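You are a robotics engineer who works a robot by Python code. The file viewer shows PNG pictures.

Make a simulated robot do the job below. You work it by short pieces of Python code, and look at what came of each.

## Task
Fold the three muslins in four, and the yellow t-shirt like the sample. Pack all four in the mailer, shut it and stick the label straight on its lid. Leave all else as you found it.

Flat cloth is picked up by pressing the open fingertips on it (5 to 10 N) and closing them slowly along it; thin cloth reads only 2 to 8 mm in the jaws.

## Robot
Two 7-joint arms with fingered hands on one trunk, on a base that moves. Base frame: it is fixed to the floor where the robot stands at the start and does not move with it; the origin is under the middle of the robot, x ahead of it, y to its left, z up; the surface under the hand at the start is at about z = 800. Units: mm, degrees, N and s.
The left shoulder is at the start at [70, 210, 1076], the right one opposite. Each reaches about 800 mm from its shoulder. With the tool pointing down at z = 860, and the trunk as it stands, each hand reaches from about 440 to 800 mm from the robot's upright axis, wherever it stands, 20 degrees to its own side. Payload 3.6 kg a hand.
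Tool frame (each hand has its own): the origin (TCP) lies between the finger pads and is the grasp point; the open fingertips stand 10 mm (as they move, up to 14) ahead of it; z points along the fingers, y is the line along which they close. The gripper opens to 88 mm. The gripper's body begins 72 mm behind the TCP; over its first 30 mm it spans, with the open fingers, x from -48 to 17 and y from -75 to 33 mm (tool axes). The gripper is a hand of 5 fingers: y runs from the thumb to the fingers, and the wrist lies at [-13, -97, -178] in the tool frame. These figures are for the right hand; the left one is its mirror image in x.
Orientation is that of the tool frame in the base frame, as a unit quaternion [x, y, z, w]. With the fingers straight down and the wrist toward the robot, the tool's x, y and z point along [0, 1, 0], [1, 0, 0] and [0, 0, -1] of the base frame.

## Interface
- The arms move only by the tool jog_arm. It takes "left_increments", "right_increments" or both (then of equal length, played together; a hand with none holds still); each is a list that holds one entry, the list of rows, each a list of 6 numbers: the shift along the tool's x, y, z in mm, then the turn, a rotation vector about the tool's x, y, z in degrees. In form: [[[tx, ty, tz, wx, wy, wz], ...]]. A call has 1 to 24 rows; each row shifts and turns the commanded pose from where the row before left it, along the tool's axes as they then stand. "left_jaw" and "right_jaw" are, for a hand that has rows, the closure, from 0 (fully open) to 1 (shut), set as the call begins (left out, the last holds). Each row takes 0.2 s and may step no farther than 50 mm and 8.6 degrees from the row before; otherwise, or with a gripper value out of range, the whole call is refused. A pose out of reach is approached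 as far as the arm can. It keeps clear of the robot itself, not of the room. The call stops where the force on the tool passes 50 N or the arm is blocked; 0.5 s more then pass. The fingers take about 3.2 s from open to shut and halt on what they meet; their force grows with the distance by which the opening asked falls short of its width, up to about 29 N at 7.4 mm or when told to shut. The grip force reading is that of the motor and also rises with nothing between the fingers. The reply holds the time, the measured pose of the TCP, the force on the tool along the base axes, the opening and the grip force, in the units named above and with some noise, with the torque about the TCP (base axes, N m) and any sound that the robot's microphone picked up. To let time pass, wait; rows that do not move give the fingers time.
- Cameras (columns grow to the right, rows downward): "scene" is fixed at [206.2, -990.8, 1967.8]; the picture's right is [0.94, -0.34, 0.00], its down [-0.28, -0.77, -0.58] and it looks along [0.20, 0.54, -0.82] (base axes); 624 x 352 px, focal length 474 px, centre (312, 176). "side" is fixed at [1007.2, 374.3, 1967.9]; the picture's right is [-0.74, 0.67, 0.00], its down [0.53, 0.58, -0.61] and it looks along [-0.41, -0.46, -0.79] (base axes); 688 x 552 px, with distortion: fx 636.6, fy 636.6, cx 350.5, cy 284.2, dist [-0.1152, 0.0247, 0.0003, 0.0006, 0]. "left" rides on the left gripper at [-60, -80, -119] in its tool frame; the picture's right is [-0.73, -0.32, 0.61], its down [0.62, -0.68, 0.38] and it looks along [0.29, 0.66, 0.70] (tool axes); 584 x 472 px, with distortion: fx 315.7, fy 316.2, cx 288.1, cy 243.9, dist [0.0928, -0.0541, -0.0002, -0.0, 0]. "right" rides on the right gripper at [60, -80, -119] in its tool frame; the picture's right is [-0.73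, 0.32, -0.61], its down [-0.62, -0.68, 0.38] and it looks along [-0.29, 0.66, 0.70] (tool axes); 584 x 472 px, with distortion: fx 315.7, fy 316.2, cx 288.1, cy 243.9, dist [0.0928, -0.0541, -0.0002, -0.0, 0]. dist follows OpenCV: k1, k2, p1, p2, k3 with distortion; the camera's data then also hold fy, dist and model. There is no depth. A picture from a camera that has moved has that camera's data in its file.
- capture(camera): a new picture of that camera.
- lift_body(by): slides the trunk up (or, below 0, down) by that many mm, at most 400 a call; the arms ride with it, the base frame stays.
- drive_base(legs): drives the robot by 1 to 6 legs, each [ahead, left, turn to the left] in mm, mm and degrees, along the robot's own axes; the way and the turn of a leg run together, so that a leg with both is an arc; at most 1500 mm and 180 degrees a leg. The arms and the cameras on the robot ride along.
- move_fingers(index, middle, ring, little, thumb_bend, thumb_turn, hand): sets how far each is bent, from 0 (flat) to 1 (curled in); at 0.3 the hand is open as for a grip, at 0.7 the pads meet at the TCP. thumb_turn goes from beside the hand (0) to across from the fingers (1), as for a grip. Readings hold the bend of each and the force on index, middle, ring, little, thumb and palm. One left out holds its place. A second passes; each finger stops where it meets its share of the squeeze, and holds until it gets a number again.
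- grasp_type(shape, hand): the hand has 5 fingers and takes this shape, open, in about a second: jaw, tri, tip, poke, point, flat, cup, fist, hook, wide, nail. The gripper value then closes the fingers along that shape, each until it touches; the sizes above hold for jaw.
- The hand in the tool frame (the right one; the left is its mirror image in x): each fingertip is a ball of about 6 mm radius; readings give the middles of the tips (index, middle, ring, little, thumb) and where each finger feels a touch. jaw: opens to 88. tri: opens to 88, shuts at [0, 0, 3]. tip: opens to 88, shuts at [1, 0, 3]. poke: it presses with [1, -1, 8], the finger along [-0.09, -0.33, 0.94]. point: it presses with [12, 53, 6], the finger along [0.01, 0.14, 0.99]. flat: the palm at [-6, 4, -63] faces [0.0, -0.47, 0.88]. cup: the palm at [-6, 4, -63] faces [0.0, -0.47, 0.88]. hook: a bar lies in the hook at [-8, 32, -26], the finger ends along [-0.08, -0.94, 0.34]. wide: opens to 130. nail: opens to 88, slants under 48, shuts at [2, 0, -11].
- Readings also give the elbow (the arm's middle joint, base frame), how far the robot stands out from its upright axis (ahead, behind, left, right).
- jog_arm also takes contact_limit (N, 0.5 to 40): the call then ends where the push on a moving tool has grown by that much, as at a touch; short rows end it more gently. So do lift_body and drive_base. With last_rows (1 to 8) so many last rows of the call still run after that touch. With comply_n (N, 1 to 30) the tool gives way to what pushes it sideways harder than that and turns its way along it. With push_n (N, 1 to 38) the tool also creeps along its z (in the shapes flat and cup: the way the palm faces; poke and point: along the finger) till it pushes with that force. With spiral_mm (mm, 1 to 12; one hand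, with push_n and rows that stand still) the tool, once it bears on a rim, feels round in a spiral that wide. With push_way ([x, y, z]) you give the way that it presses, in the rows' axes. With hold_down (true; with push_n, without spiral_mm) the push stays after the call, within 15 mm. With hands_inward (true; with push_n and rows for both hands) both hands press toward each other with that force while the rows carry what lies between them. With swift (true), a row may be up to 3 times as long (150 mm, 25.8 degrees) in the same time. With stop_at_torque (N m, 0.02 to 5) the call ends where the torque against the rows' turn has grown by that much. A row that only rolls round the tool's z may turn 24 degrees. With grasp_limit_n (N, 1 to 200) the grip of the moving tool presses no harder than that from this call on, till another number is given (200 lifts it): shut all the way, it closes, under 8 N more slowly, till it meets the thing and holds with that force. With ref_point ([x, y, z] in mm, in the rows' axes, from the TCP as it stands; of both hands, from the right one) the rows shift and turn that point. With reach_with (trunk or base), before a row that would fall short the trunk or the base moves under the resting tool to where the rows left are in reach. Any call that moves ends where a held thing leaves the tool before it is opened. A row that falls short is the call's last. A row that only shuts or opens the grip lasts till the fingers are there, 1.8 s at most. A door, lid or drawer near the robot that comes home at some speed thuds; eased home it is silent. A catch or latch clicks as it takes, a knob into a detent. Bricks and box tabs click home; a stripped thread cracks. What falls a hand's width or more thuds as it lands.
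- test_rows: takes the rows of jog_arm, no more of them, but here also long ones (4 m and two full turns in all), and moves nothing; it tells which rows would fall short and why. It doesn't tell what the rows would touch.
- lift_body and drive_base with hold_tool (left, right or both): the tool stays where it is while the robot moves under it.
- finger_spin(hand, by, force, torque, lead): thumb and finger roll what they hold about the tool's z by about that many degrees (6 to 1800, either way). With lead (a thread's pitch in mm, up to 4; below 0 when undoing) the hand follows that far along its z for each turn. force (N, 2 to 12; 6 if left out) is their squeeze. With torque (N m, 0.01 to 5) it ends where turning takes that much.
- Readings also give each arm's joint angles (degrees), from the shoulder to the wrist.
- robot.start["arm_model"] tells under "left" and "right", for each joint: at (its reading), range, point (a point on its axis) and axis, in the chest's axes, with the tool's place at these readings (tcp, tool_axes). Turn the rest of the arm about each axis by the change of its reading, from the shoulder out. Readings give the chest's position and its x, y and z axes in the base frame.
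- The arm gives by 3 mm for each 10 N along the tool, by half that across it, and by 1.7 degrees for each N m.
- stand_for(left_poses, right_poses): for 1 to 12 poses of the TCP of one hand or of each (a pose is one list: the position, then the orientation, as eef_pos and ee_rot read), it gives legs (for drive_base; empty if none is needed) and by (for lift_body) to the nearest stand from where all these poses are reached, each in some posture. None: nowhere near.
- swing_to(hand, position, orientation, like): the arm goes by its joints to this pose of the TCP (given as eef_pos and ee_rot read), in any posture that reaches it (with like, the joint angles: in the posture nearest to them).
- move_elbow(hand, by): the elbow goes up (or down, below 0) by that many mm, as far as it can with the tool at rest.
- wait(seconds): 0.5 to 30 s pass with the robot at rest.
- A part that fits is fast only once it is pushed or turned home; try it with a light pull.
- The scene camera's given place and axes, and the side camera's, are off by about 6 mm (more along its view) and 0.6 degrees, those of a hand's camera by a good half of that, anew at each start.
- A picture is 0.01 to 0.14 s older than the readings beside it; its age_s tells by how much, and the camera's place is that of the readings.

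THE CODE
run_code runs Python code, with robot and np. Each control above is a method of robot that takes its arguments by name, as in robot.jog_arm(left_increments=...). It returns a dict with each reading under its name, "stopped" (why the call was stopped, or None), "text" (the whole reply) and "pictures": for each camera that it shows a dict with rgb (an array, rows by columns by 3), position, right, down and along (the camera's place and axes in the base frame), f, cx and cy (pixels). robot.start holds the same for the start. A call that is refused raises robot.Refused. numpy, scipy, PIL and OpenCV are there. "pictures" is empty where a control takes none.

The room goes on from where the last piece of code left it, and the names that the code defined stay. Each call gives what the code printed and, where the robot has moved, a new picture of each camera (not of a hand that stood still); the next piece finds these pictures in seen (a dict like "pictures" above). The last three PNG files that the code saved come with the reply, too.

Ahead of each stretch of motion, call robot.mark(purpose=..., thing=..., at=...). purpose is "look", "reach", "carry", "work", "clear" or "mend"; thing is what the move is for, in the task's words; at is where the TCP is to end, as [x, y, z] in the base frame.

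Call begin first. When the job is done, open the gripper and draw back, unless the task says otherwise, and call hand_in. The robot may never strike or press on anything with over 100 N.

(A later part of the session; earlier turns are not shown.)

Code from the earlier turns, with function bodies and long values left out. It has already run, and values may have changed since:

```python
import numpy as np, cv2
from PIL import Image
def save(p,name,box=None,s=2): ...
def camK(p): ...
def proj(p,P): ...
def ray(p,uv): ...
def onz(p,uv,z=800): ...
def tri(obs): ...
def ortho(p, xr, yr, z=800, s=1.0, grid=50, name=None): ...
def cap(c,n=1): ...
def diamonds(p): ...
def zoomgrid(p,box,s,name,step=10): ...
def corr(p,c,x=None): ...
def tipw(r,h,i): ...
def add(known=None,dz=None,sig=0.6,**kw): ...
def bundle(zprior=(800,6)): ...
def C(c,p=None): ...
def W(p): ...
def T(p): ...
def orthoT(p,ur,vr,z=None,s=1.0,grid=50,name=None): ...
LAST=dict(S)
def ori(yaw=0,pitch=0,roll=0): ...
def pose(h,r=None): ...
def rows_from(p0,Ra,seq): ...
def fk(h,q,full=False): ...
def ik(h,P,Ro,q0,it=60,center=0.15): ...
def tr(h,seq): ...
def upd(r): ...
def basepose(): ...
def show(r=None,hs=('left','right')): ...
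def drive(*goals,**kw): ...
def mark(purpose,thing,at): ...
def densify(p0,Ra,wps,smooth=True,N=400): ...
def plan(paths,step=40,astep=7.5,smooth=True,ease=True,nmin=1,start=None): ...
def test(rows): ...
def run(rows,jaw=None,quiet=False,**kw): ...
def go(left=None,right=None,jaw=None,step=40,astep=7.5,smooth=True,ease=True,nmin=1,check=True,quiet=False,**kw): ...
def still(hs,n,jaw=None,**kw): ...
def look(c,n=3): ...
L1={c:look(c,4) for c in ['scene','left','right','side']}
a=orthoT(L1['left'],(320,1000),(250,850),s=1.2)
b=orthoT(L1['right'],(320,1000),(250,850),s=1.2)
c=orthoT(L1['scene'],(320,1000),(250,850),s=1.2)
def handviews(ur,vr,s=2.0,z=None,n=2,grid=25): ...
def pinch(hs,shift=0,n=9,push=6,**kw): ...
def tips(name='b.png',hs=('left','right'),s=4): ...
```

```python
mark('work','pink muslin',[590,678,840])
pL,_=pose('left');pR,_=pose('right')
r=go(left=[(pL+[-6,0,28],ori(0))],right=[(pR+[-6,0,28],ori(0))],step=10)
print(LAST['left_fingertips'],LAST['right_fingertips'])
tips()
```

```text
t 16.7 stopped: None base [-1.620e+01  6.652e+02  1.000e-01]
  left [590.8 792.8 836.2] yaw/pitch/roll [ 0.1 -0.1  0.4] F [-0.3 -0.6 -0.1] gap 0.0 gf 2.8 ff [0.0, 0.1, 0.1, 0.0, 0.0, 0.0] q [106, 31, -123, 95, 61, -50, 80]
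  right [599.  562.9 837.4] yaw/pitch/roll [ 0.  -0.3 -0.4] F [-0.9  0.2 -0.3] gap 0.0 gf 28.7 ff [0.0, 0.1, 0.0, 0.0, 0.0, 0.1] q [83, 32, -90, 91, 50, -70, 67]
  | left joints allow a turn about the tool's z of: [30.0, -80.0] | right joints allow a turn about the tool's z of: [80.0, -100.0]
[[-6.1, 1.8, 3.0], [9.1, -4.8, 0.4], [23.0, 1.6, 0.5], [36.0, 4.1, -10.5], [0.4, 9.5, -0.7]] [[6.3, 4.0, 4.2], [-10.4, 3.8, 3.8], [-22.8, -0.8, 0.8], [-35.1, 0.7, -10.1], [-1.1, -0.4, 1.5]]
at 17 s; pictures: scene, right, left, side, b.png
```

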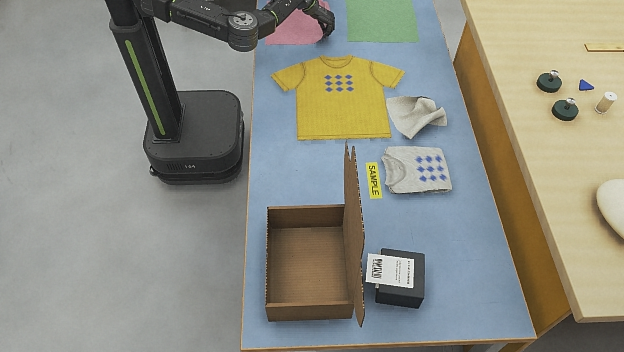

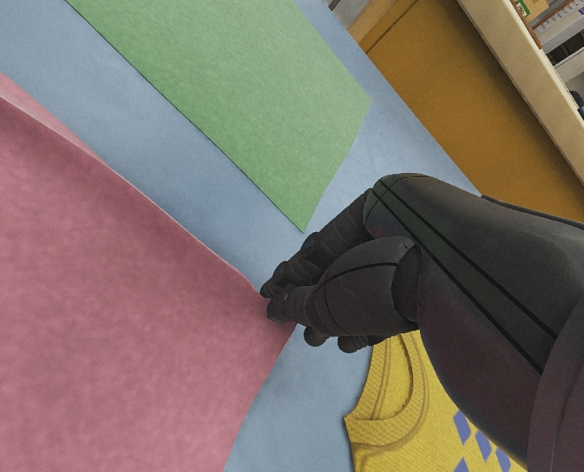

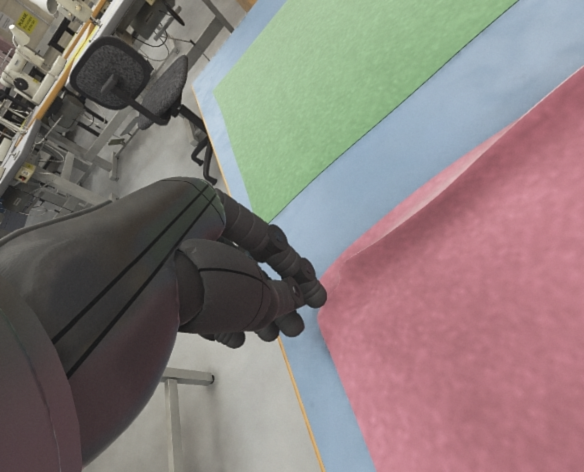

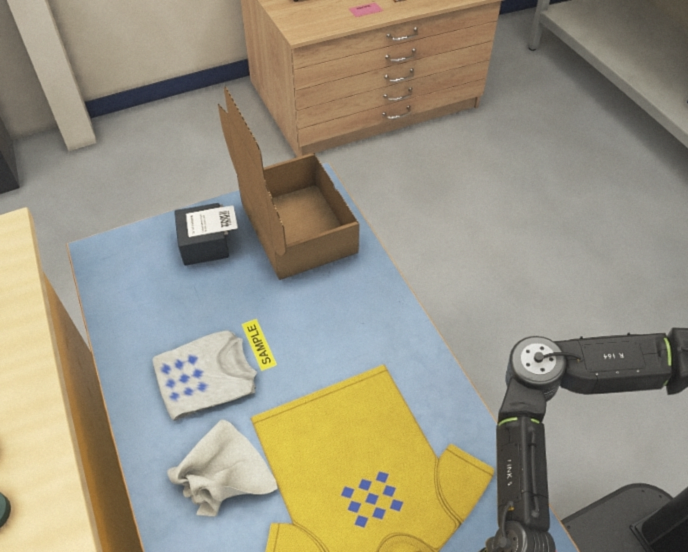

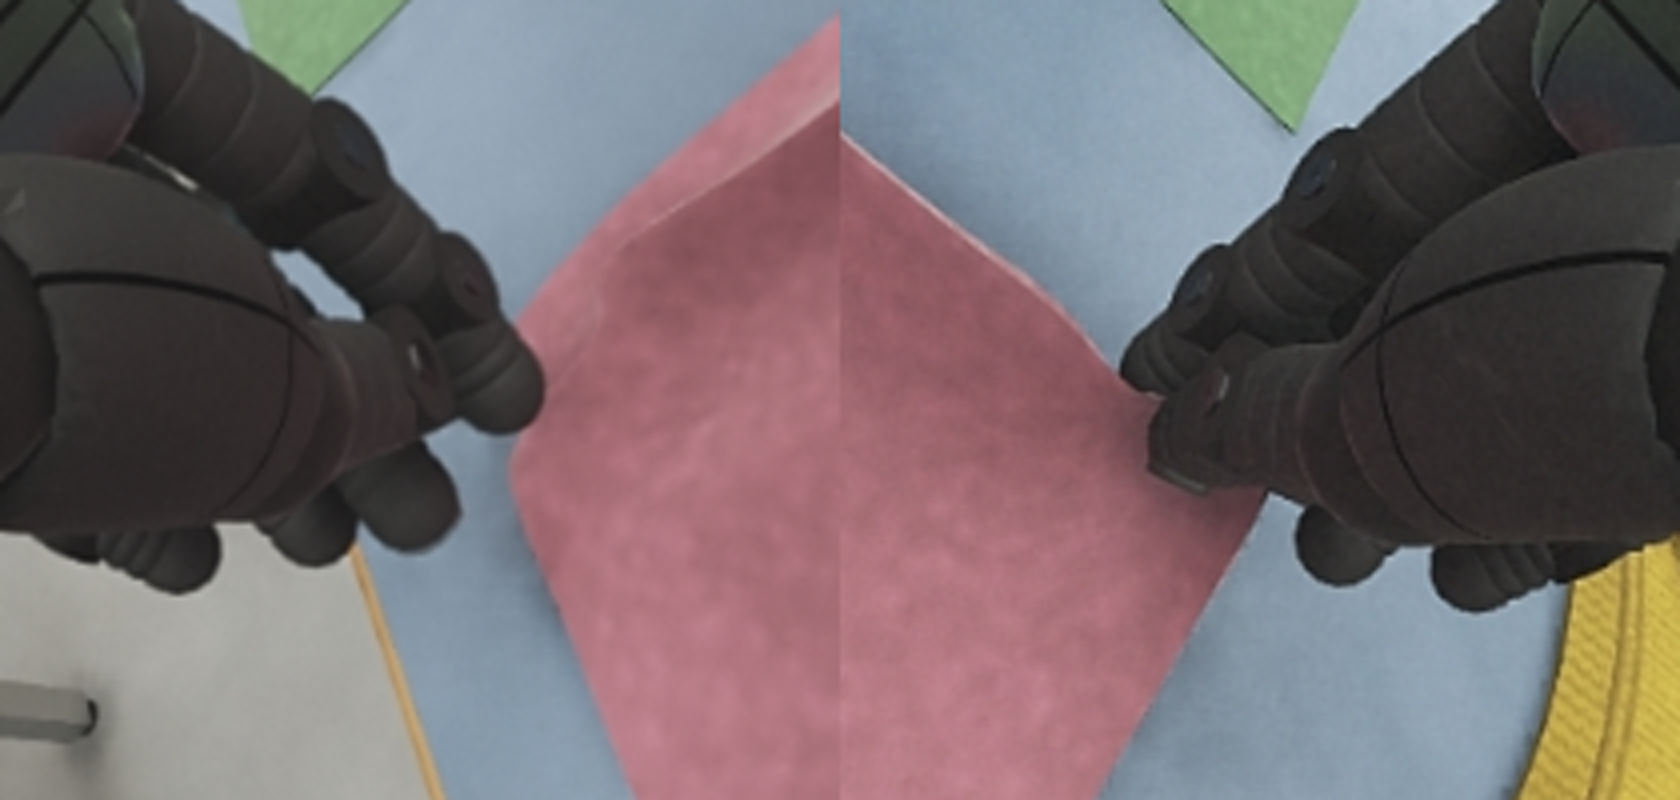

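```python
mark('mend','pink muslin',[600,790,840])
r=go(left=[([600,790,840],ori(0))],jaw=0.5,nmin=6)
print(LAST['left_fingertips'])
pl,pr=handviews((500,700),(500,840),2.2)
save(pl,'b.png',(230,130,500,420),4)
```

```text
t 18.7 stopped: None base [-1.620e+01  6.652e+02  1.000e-01]
  left [599.6 789.9 840.3] yaw/pitch/roll [ 0.1  0.3 -0.2] F [-0.7 -0.5  0. ] gap 44.4 gf 0.0 ff [0.0, 0.0, 0.0, 0.1, 0.1, 0.0] q [106, 31, -123, 93, 62, -50, 79]
  | left joints allow a turn about the tool's z of: [30.0, -80.0]
[[-5.4, 28.5, 3.9], [8.4, 27.7, 3.0], [22.8, 28.1, -0.3], [35.4, 30.0, -10.2], [0.3, -28.6, 3.0]]
at 19 s; pictures: scene, left, side, a.png, b.png
```

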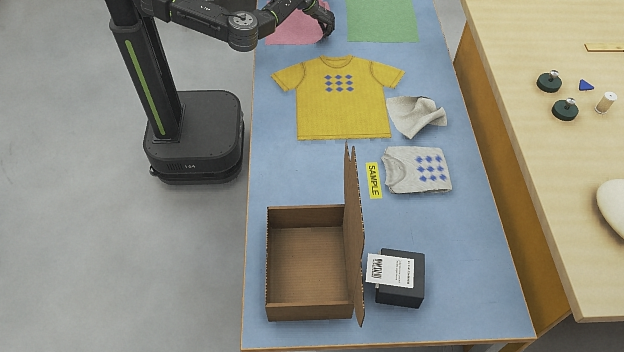

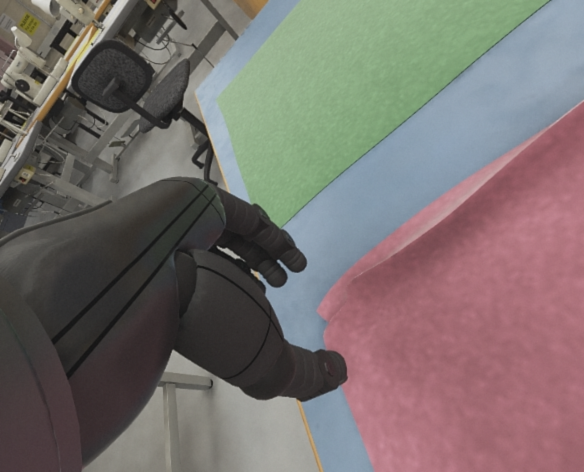

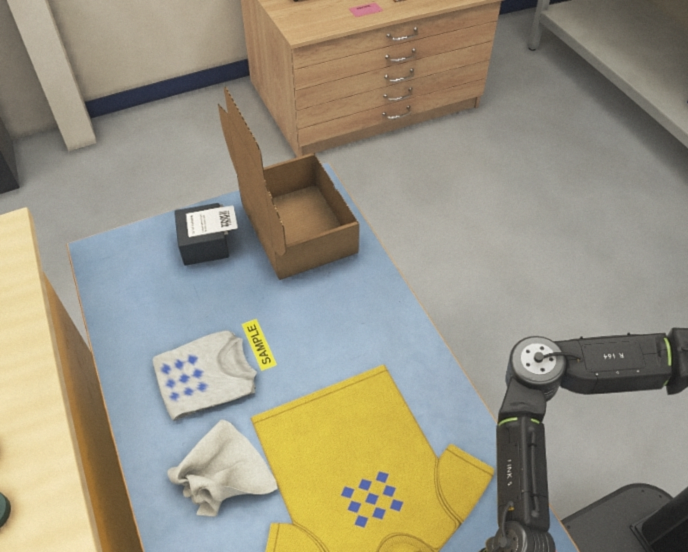

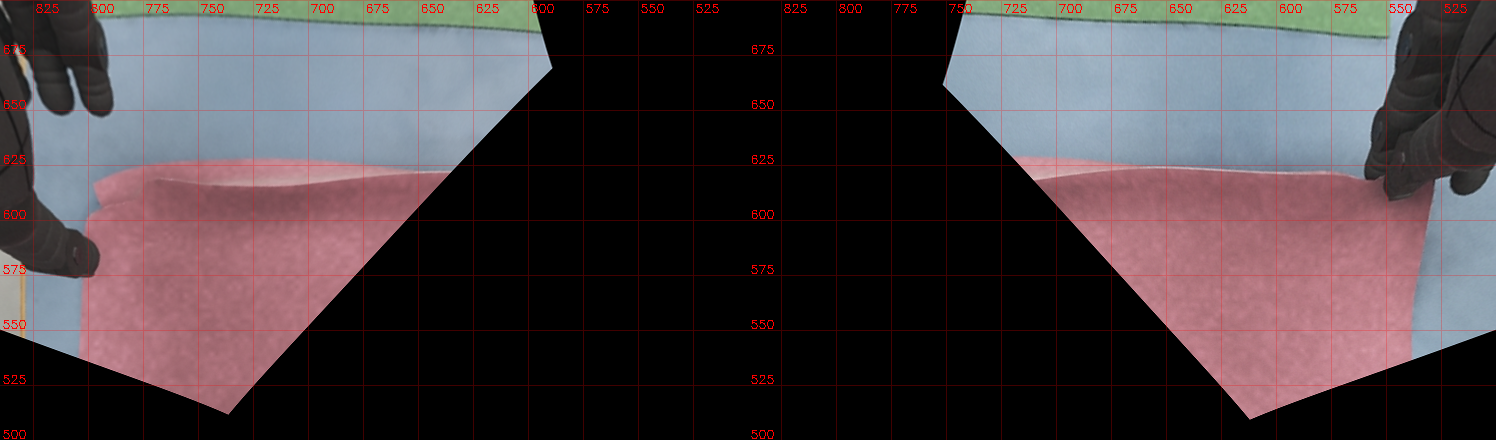

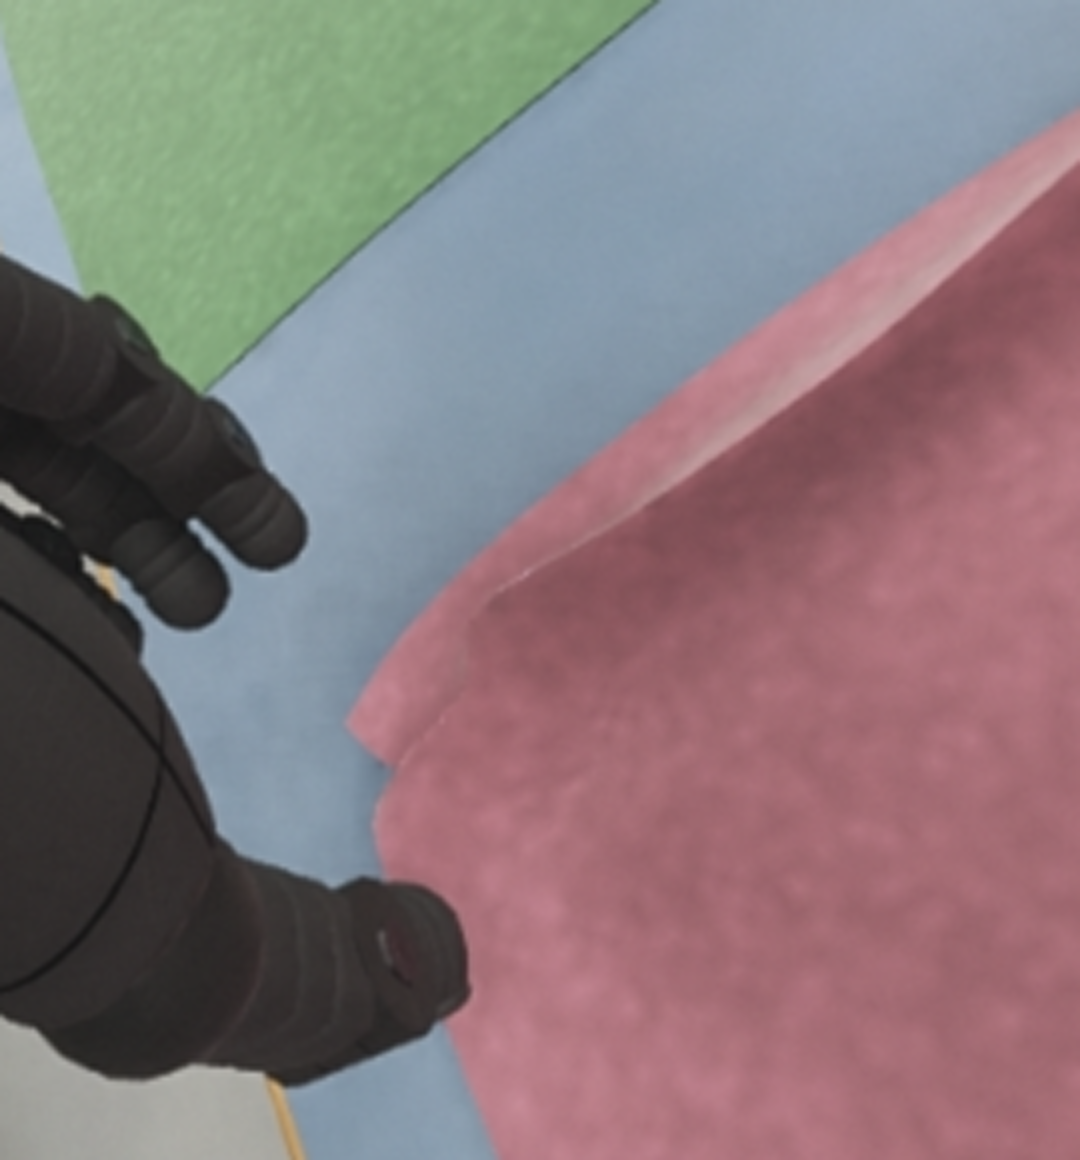

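```python
mark('mend','pink muslin',[598,785,810])
r=go(left=[([598,785,814],ori(0))],jaw=0.65,step=10,quiet=True)
r=still(['left'],5,push_n=8)
print(LAST['left_fingertips'])
save(cap('left'),'a.png',(230,200,430,420),4)
r=pinch(['left'],0,n=10,push=8,grasp_limit_n=10)
print(LAST['left_fingertips'])
tips()
```

```text
t 21.2 stopped: None base [-1.620e+01  6.652e+02  1.000e-01]
  left [597.6 784.8 810. ] yaw/pitch/roll [ 0.1  0.  -0.2] F [0.1 0.4 8.4] gap 32.2 gf 0.0 ff [0.0, 0.0, 0.1, 0.1, 0.0, 0.1] q [102, 29, -124, 92, 59, -48, 82]
  | left joints allow a turn about the tool's z of: [30.0, -80.0]
[[-5.4, 21.3, 2.8], [8.6, 22.8, 3.6], [22.3, 22.7, -0.2], [35.8, 23.6, -10.3], [-0.2, -21.9, 1.5]]
t 25.2 stopped: None base [-1.620e+01  6.652e+02  1.000e-01]
  left [597.2 784.4 810.6] yaw/pitch/roll [ 0.1 -0.1 -0.2] F [-0.1 -1.5  8.3] gap 0.0 gf 10.0 ff [0.0, 0.1, 0.0, 0.0, 0.0, 0.1] q [102, 29, -124, 92, 59, -48, 81]
  | left joints allow a turn about the tool's z of: [30.0, -80.0]
[[-5.7, 3.6, 3.7], [8.9, 3.1, 4.2], [22.8, -0.7, 0.8], [36.2, -0.3, -9.6], [0.3, -7.8, 3.7]]
at 25 s; pictures: scene, left, side, a.png, b.png
```

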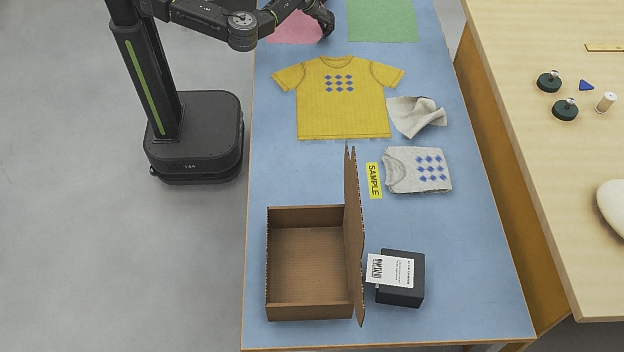

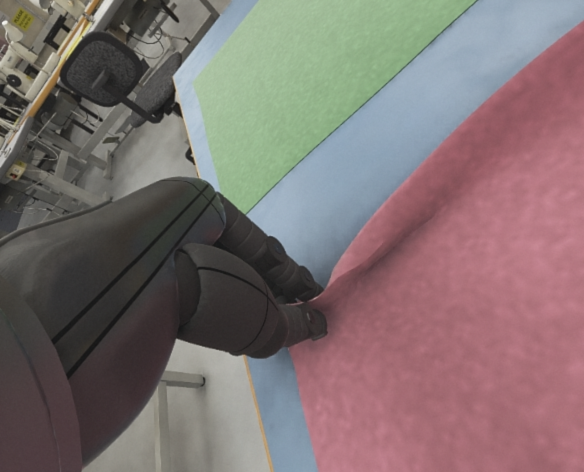

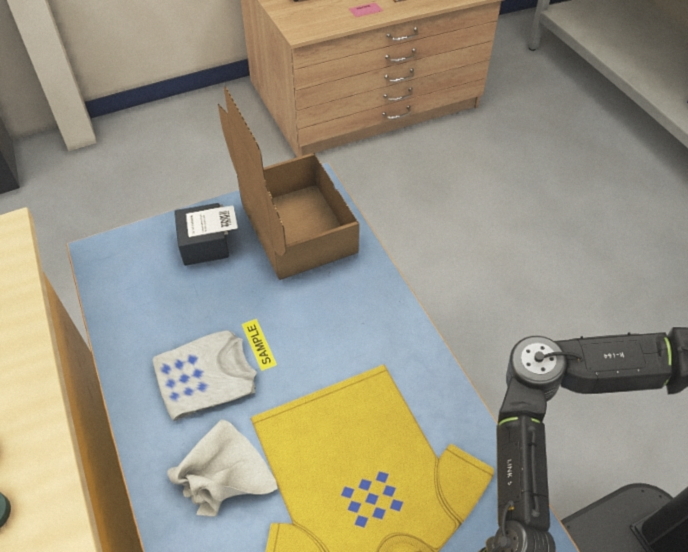

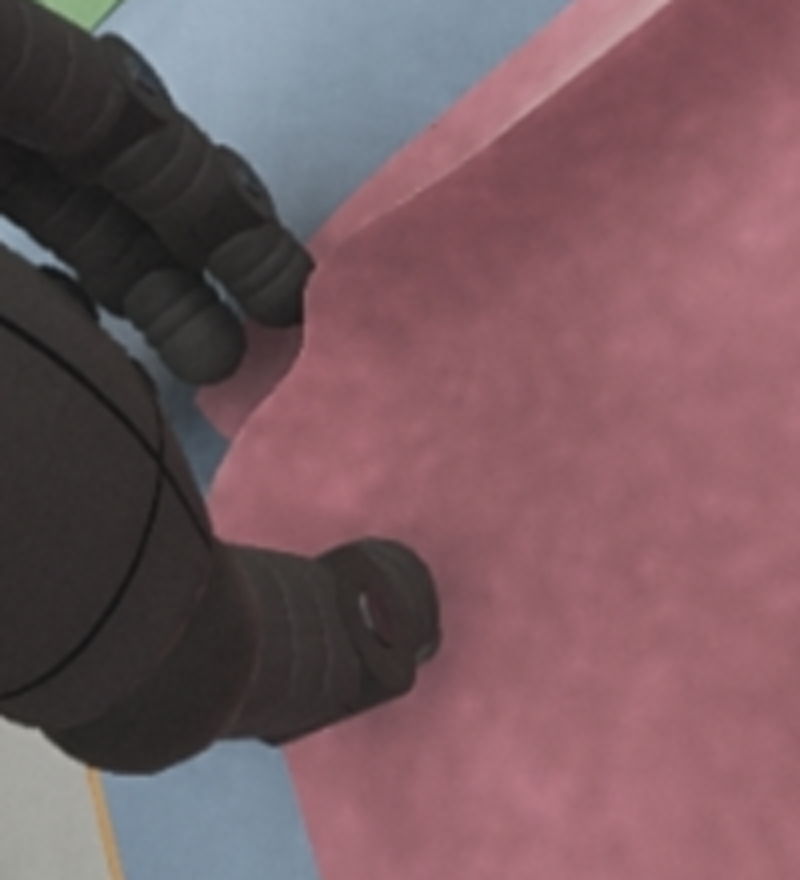

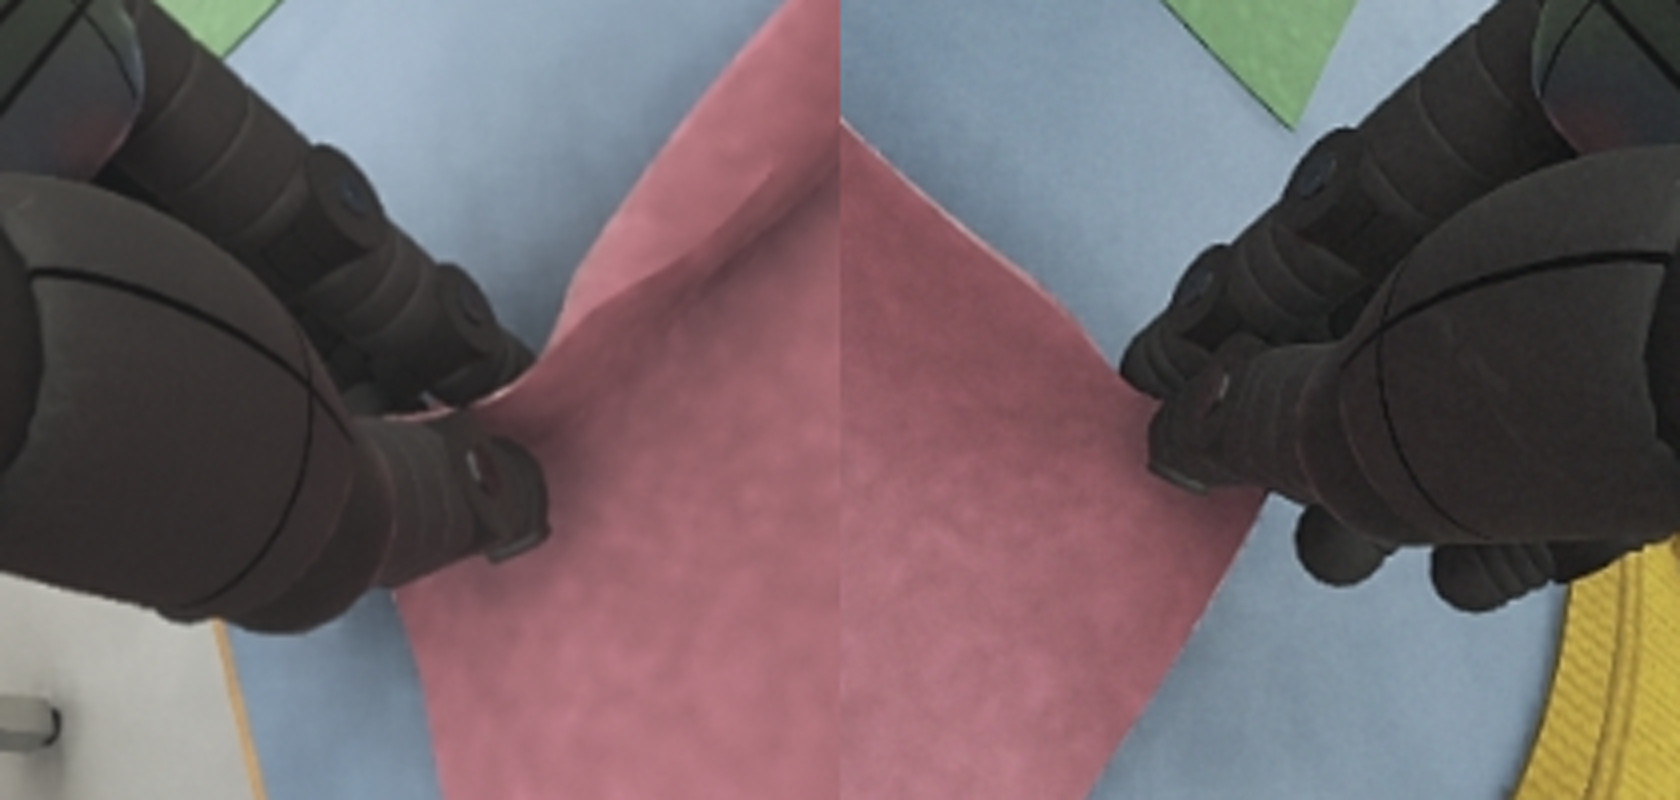

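```python
ps,pd=look('scene',6),look('side',3)
a=orthoT(ps,(320,700),(480,840),s=2,grid=25);b=orthoT(pd,(320,700),(480,840),s=2,grid=25)
Image.fromarray(np.hstack([a,b])).save('a.png')
```

```text
at 25 s; pictures: a.png
```

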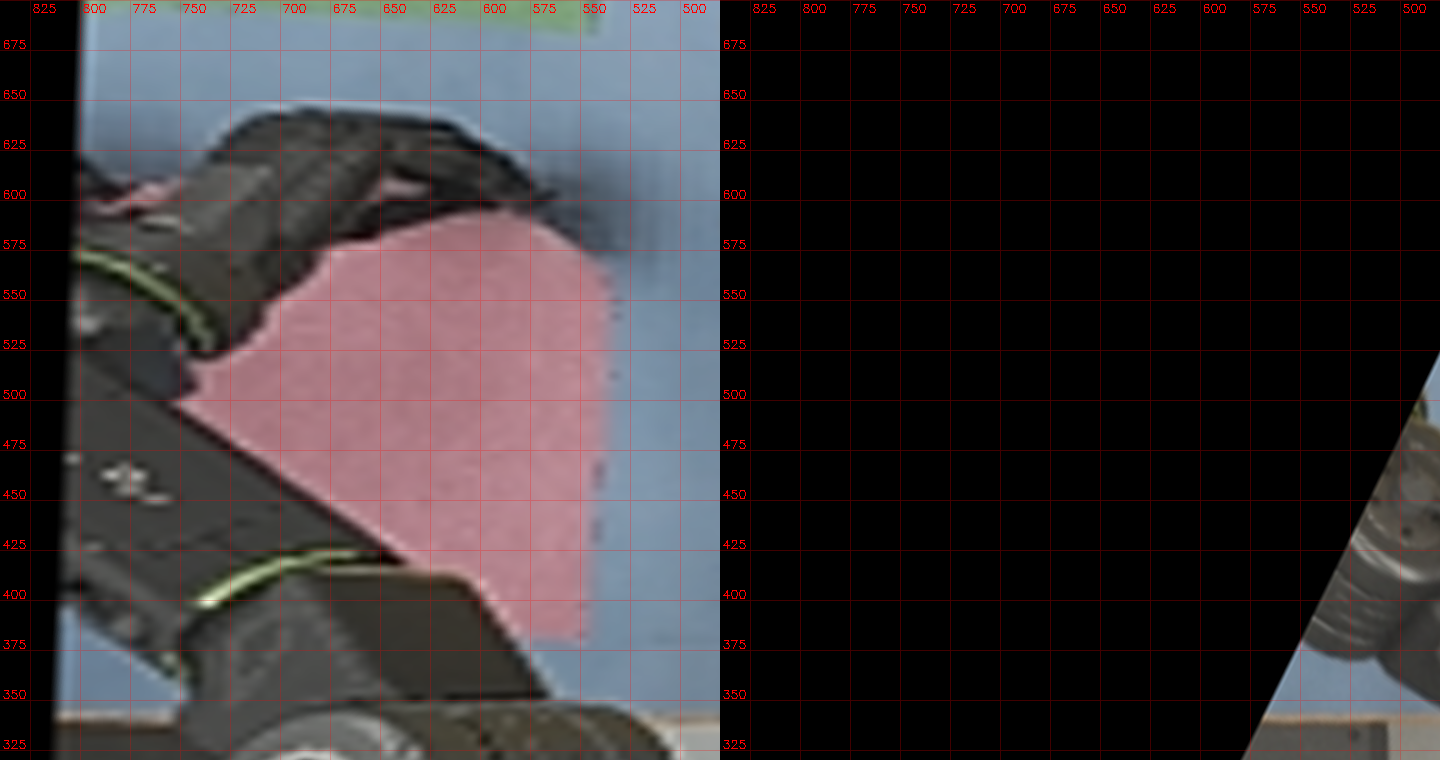

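```python
mark('work','pink muslin',[435,678,845])
arc=[(582,850,3),(545,880,9),(505,884,15),(465,870,21),(438,848,25)]
r=go(left=[([u-3,v,z],ori(0,p)) for (u,z,p),v in zip(arc,(786,789,791,792,792))],right=[([u+3,563,z],ori(0,p)) for u,z,p in arc],step=16)
pl,pr=handviews((320,600),(500,840),2.2)
```

```text
t 28.8 stopped: None base [-1.620e+01  6.652e+02  1.000e-01]
  left [434.7 794.3 844.8] yaw/pitch/roll [-1.1 23.6  0.2] F [ 0.3 -2.9  0.9] gap 0.0 gf 10.3 ff [0.0, 0.1, 0.0, 0.1, 0.0, 0.0] q [118, 29, -147, 142, 13, -81, 136]
  right [442.9 563.9 848.8] yaw/pitch/roll [-0.1 24.2  0.3] F [-0.5  1.4  1.2] gap 0.0 gf 28.7 ff [0.0, 0.0, 0.0, 0.1, 0.0, 0.0] q [121, 16, -147, 139, 21, -81, 146]
  | left joints allow a turn about the tool's z of: [70.0, 0.0] | right joints allow a turn about the tool's z of: [0.0, -80.0]
at 29 s; pictures: scene, right, left, side, a.png
```

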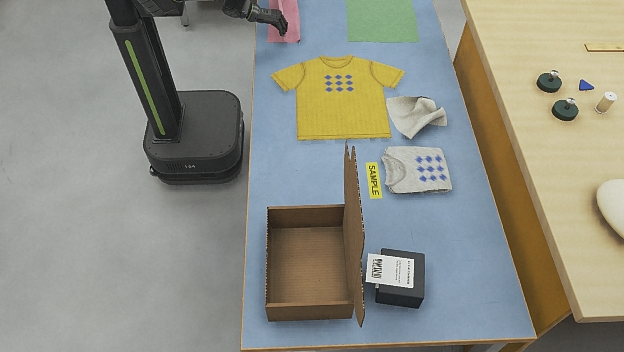

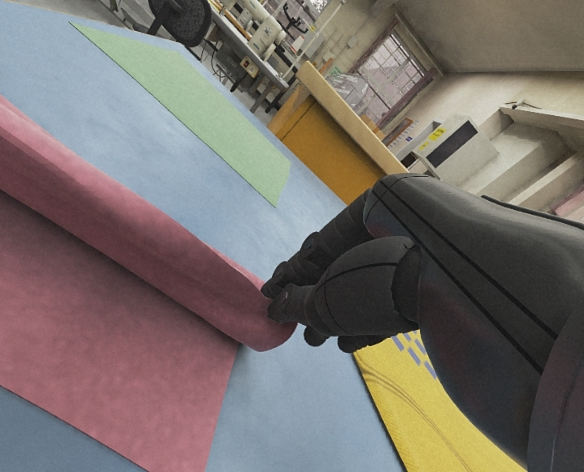

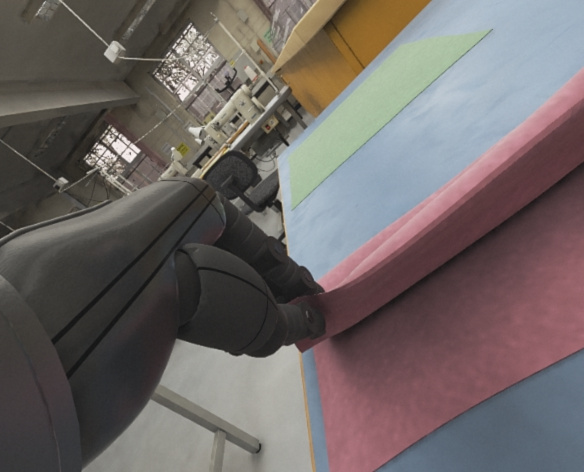

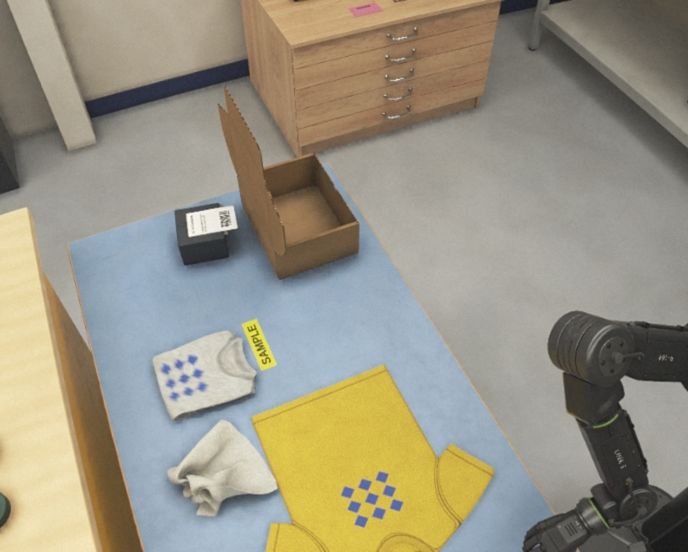

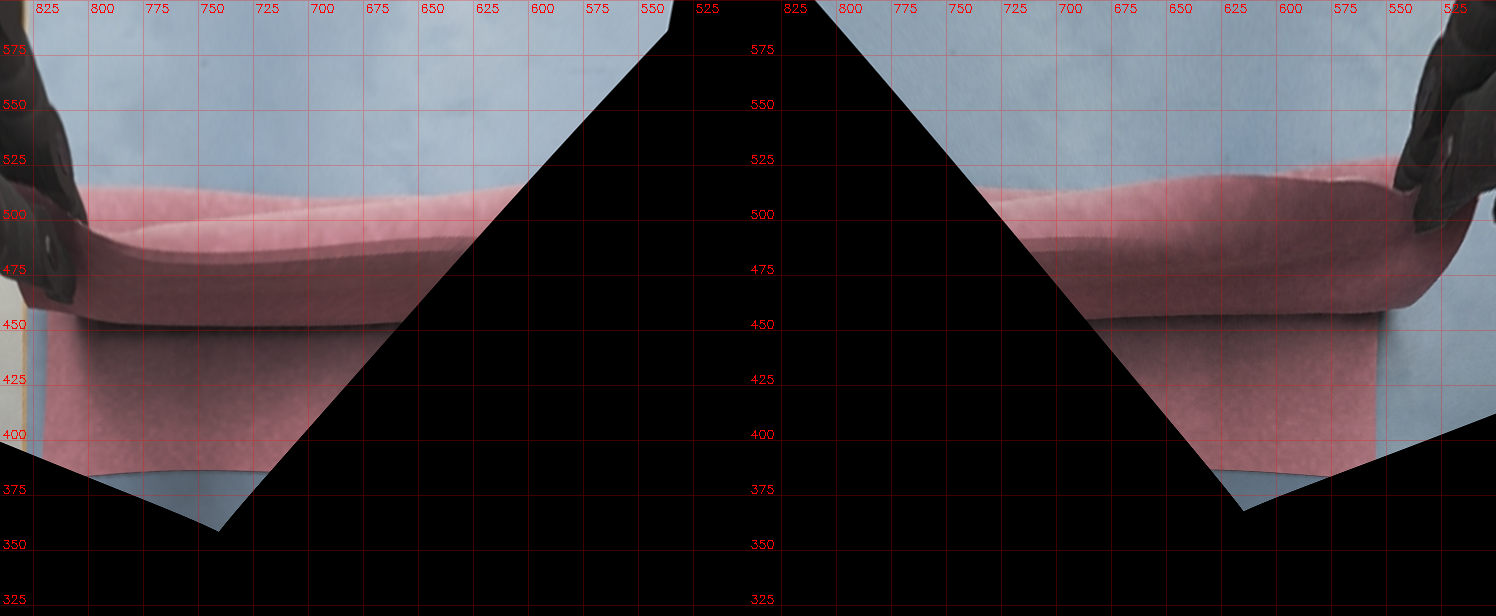

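```python
for pit in (20,14,8):
    rows=plan({'left':[([420,798,826],ori(0,pit)),([385,798,822],ori(0,pit-5)),([375,798,880],ori(0,0))],'right':[([422,571,826],ori(0,pit)),([385,571,822],ori(0,pit-5)),([375,571,880],ori(0,0))]},step=15)
    print(pit,test(rows))
print(LAST['left_elbow'],LAST['right_elbow'],LAST['chest position'])
save(pl,'a.png',None,2.3);save(pr,'b.png',None,2.3)
ps=look('scene',6);save(ps,'c.png',(250,0,330,60),12)
```

```text
TEST: ['left hand would fall short: row 5, 6, 7, 8, 9 (row 5: joint 3, 4, 6 at its end (1 is at the shoulder); short by 8.0 mm and 1.0 degrees; the last pose is in reach with the trunk moved by -100.0 mm; with reach_with the robot looks for a place from which the rows are in reach)']
20 False
TEST: ['left hand would fall short: row 6, 7, 8, 9, 11 (row 6: joint 3, 4 at its end (1 is at the shoulder); short by 10.0 mm and 2.0 degrees; the last pose is in reach with the trunk moved by -100.0 mm; with reach_with the robot looks for a place from which the rows are in reach)']
14 False
TEST: ['left hand would fall short: row 7, 8, 9, 11 (row 7: joint 4 at its end (1 is at the shoulder); short by 4.0 mm and 0.0 degrees; the last pose is in reach with the trunk moved by -100.0 mm; with reach_with the robot looks for a place from which the rows are in reach)']
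8 False
[600.0, 868.0, 1181.0] [424.0, 265.0, 1207.0] [187.9, 635.3, 1075.0]
at 29 s; pictures: scene, side, a.png, b.png, c.png
```

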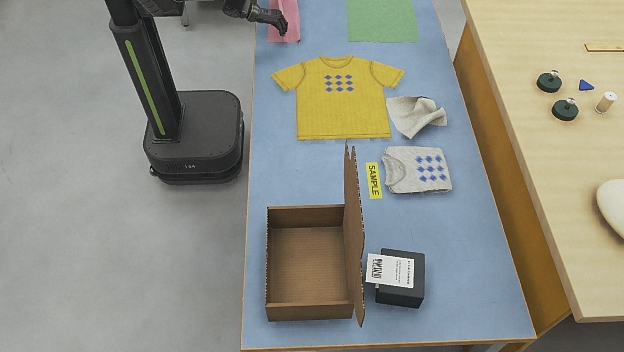

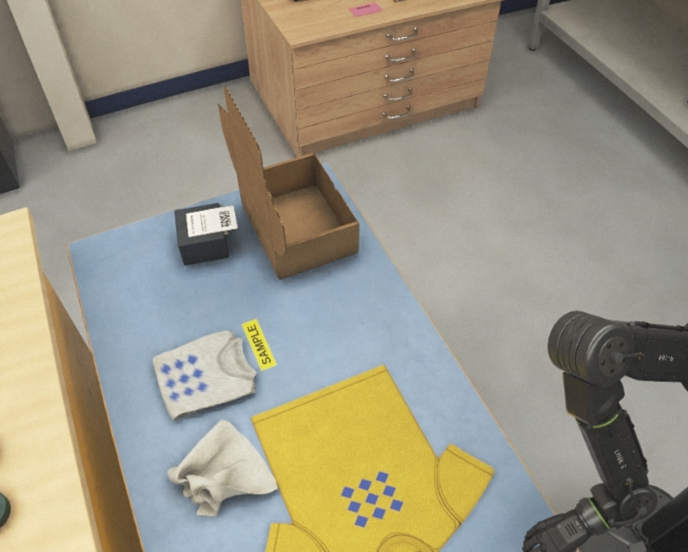

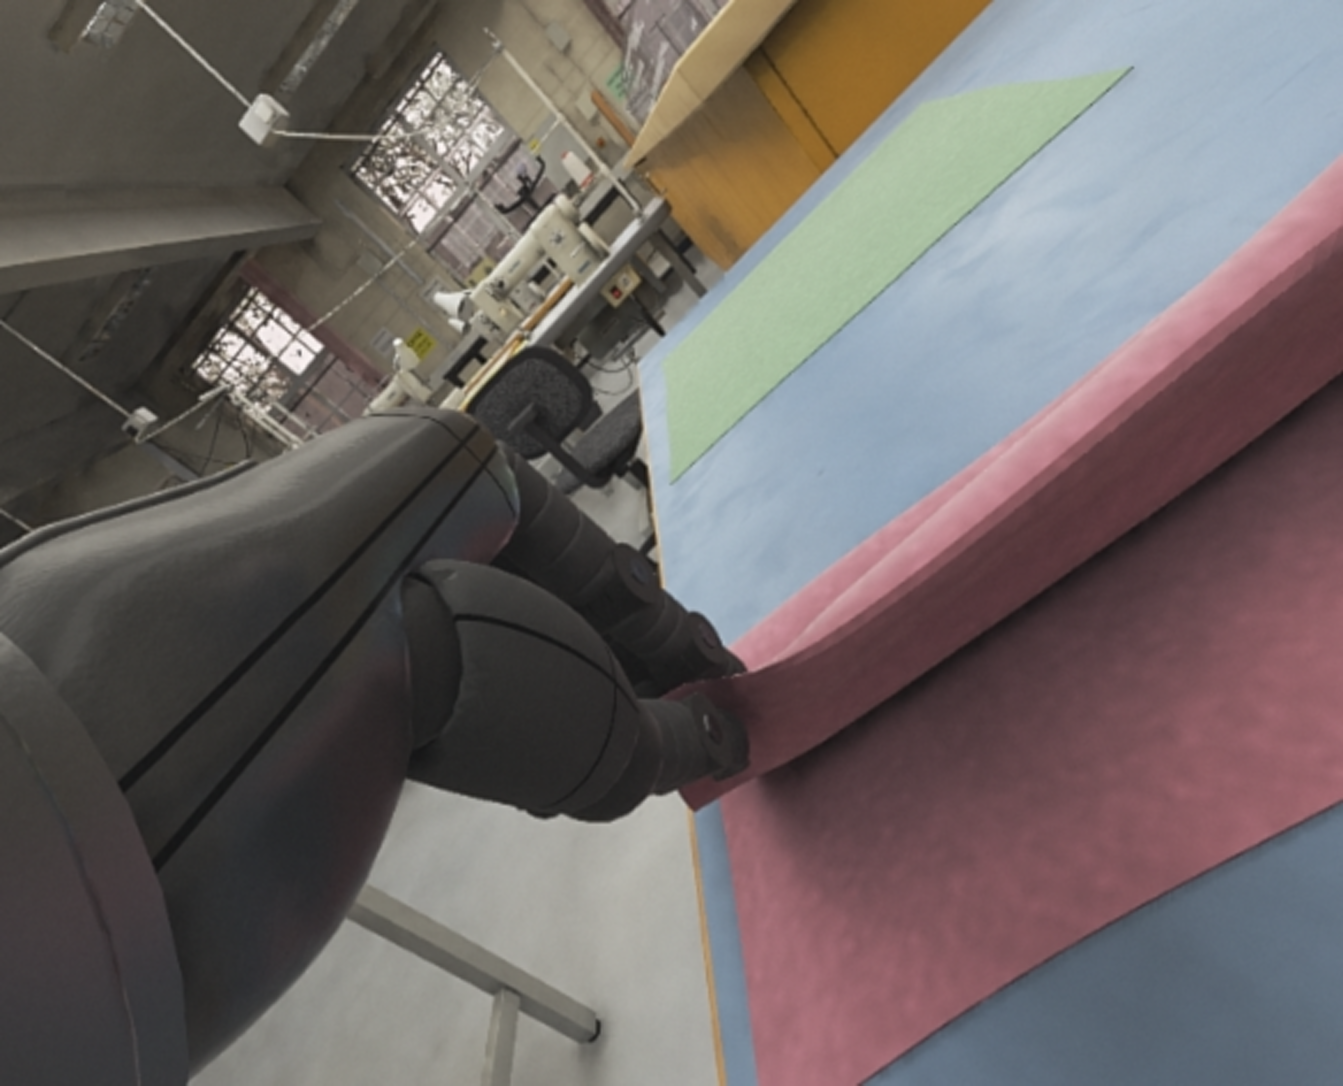

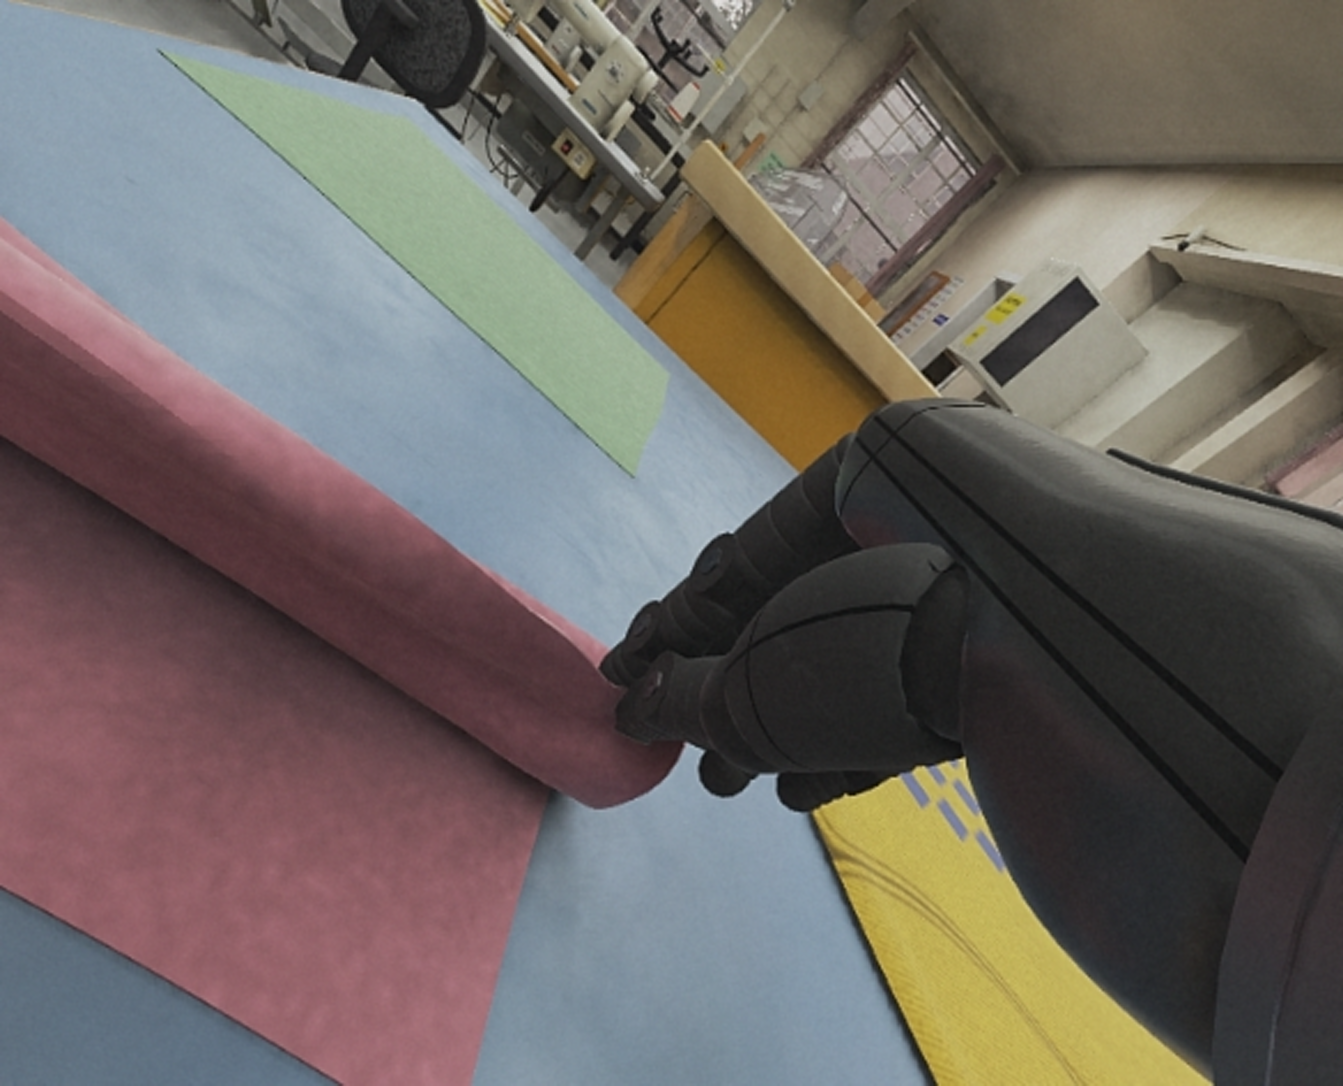

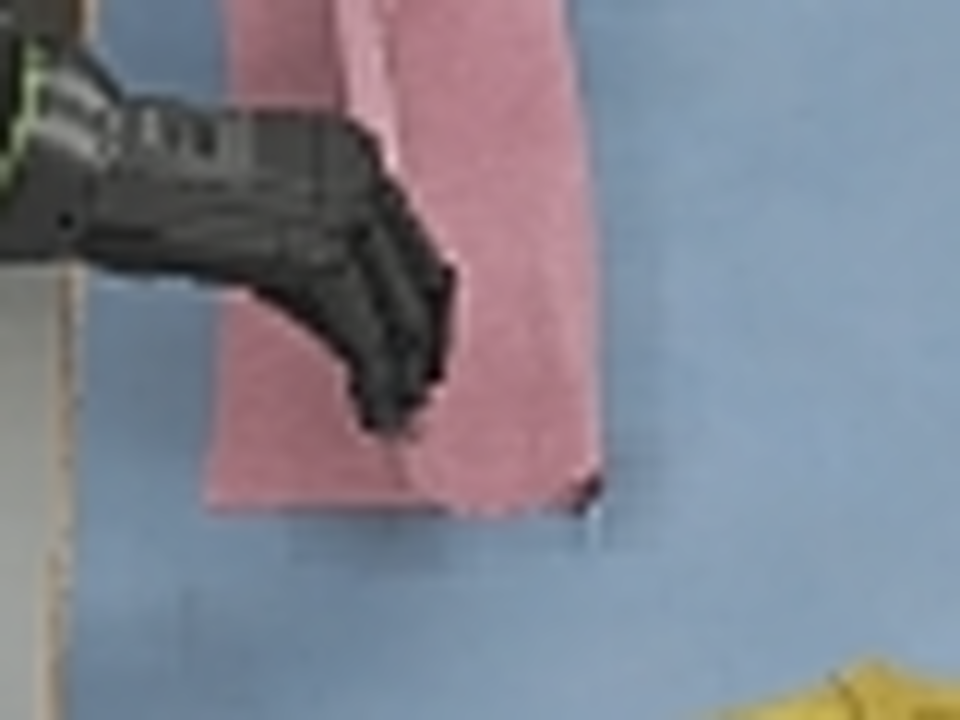

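```python
mark('work','pink muslin',[420,690,826])
r=drive((-105,668,0),hold_tool='both')
r=go(left=[([420,803,826],ori(0,25))],right=[([421,574,827],ori(0,25))],step=10)
pl,pr=handviews((320,600),(500,840),2.2)
ps=look('scene',6);save(ps,'c.png',(250,0,330,60),12)
```

```text
t 29.3 stopped: None base [-1.620e+01  6.652e+02  1.000e-01]
  left [434.7 794.3 844.8] yaw/pitch/roll [-1.1 23.6  0.2] F [-0.1 -2.4  1. ] gap 0.0 gf 9.9 ff [0.0, 0.0, 0.0, 0.0, 0.0, 0.0] q [118, 29, -147, 142, 13, -81, 136]
  right [442.9 564.2 848.9] yaw/pitch/roll [ 0.  24.2  0.3] F [-0.4  1.3  1.1] gap 0.0 gf 29.2 ff [0.0, 0.0, 0.0, 0.0, 0.0, 0.0] q [121, 16, -147, 139, 21, -81, 146]
  | cut short: leg 1
TEST: ['left hand would fall short: row 3 (row 3: joint 3, 4, 6 at its end (1 is at the shoulder); short by 6.0 mm and 2.0 degrees; another posture of the arm reaches the last pose; with reach_with the robot looks for a place from which the rows are in reach)', 'right hand would fall short: row 2, 3, 4 (row 2: joint 3, 6 at its end (1 is at the shoulder); short by 8.0 mm and 1.0 degrees; another posture of the arm reaches the last pose; with reach_with the robot looks for a place from which the rows are in reach)']
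Traceback (most recent call last):
  File "code22", line 4, in <module>
    r=go(left=[([420,803,826],ori(0,25))],right=[([421,574,827],ori(0,25))],step=10)
  File "code12", line 79, in go
    if check and not test(rows): raise RuntimeError('not reachable')
                                 ^^^^^^^^^^^^^^^^^^^^^^^^^^^^^^^^^^^
RuntimeError: not reachable
at 29 s; pictures: scene, side
```

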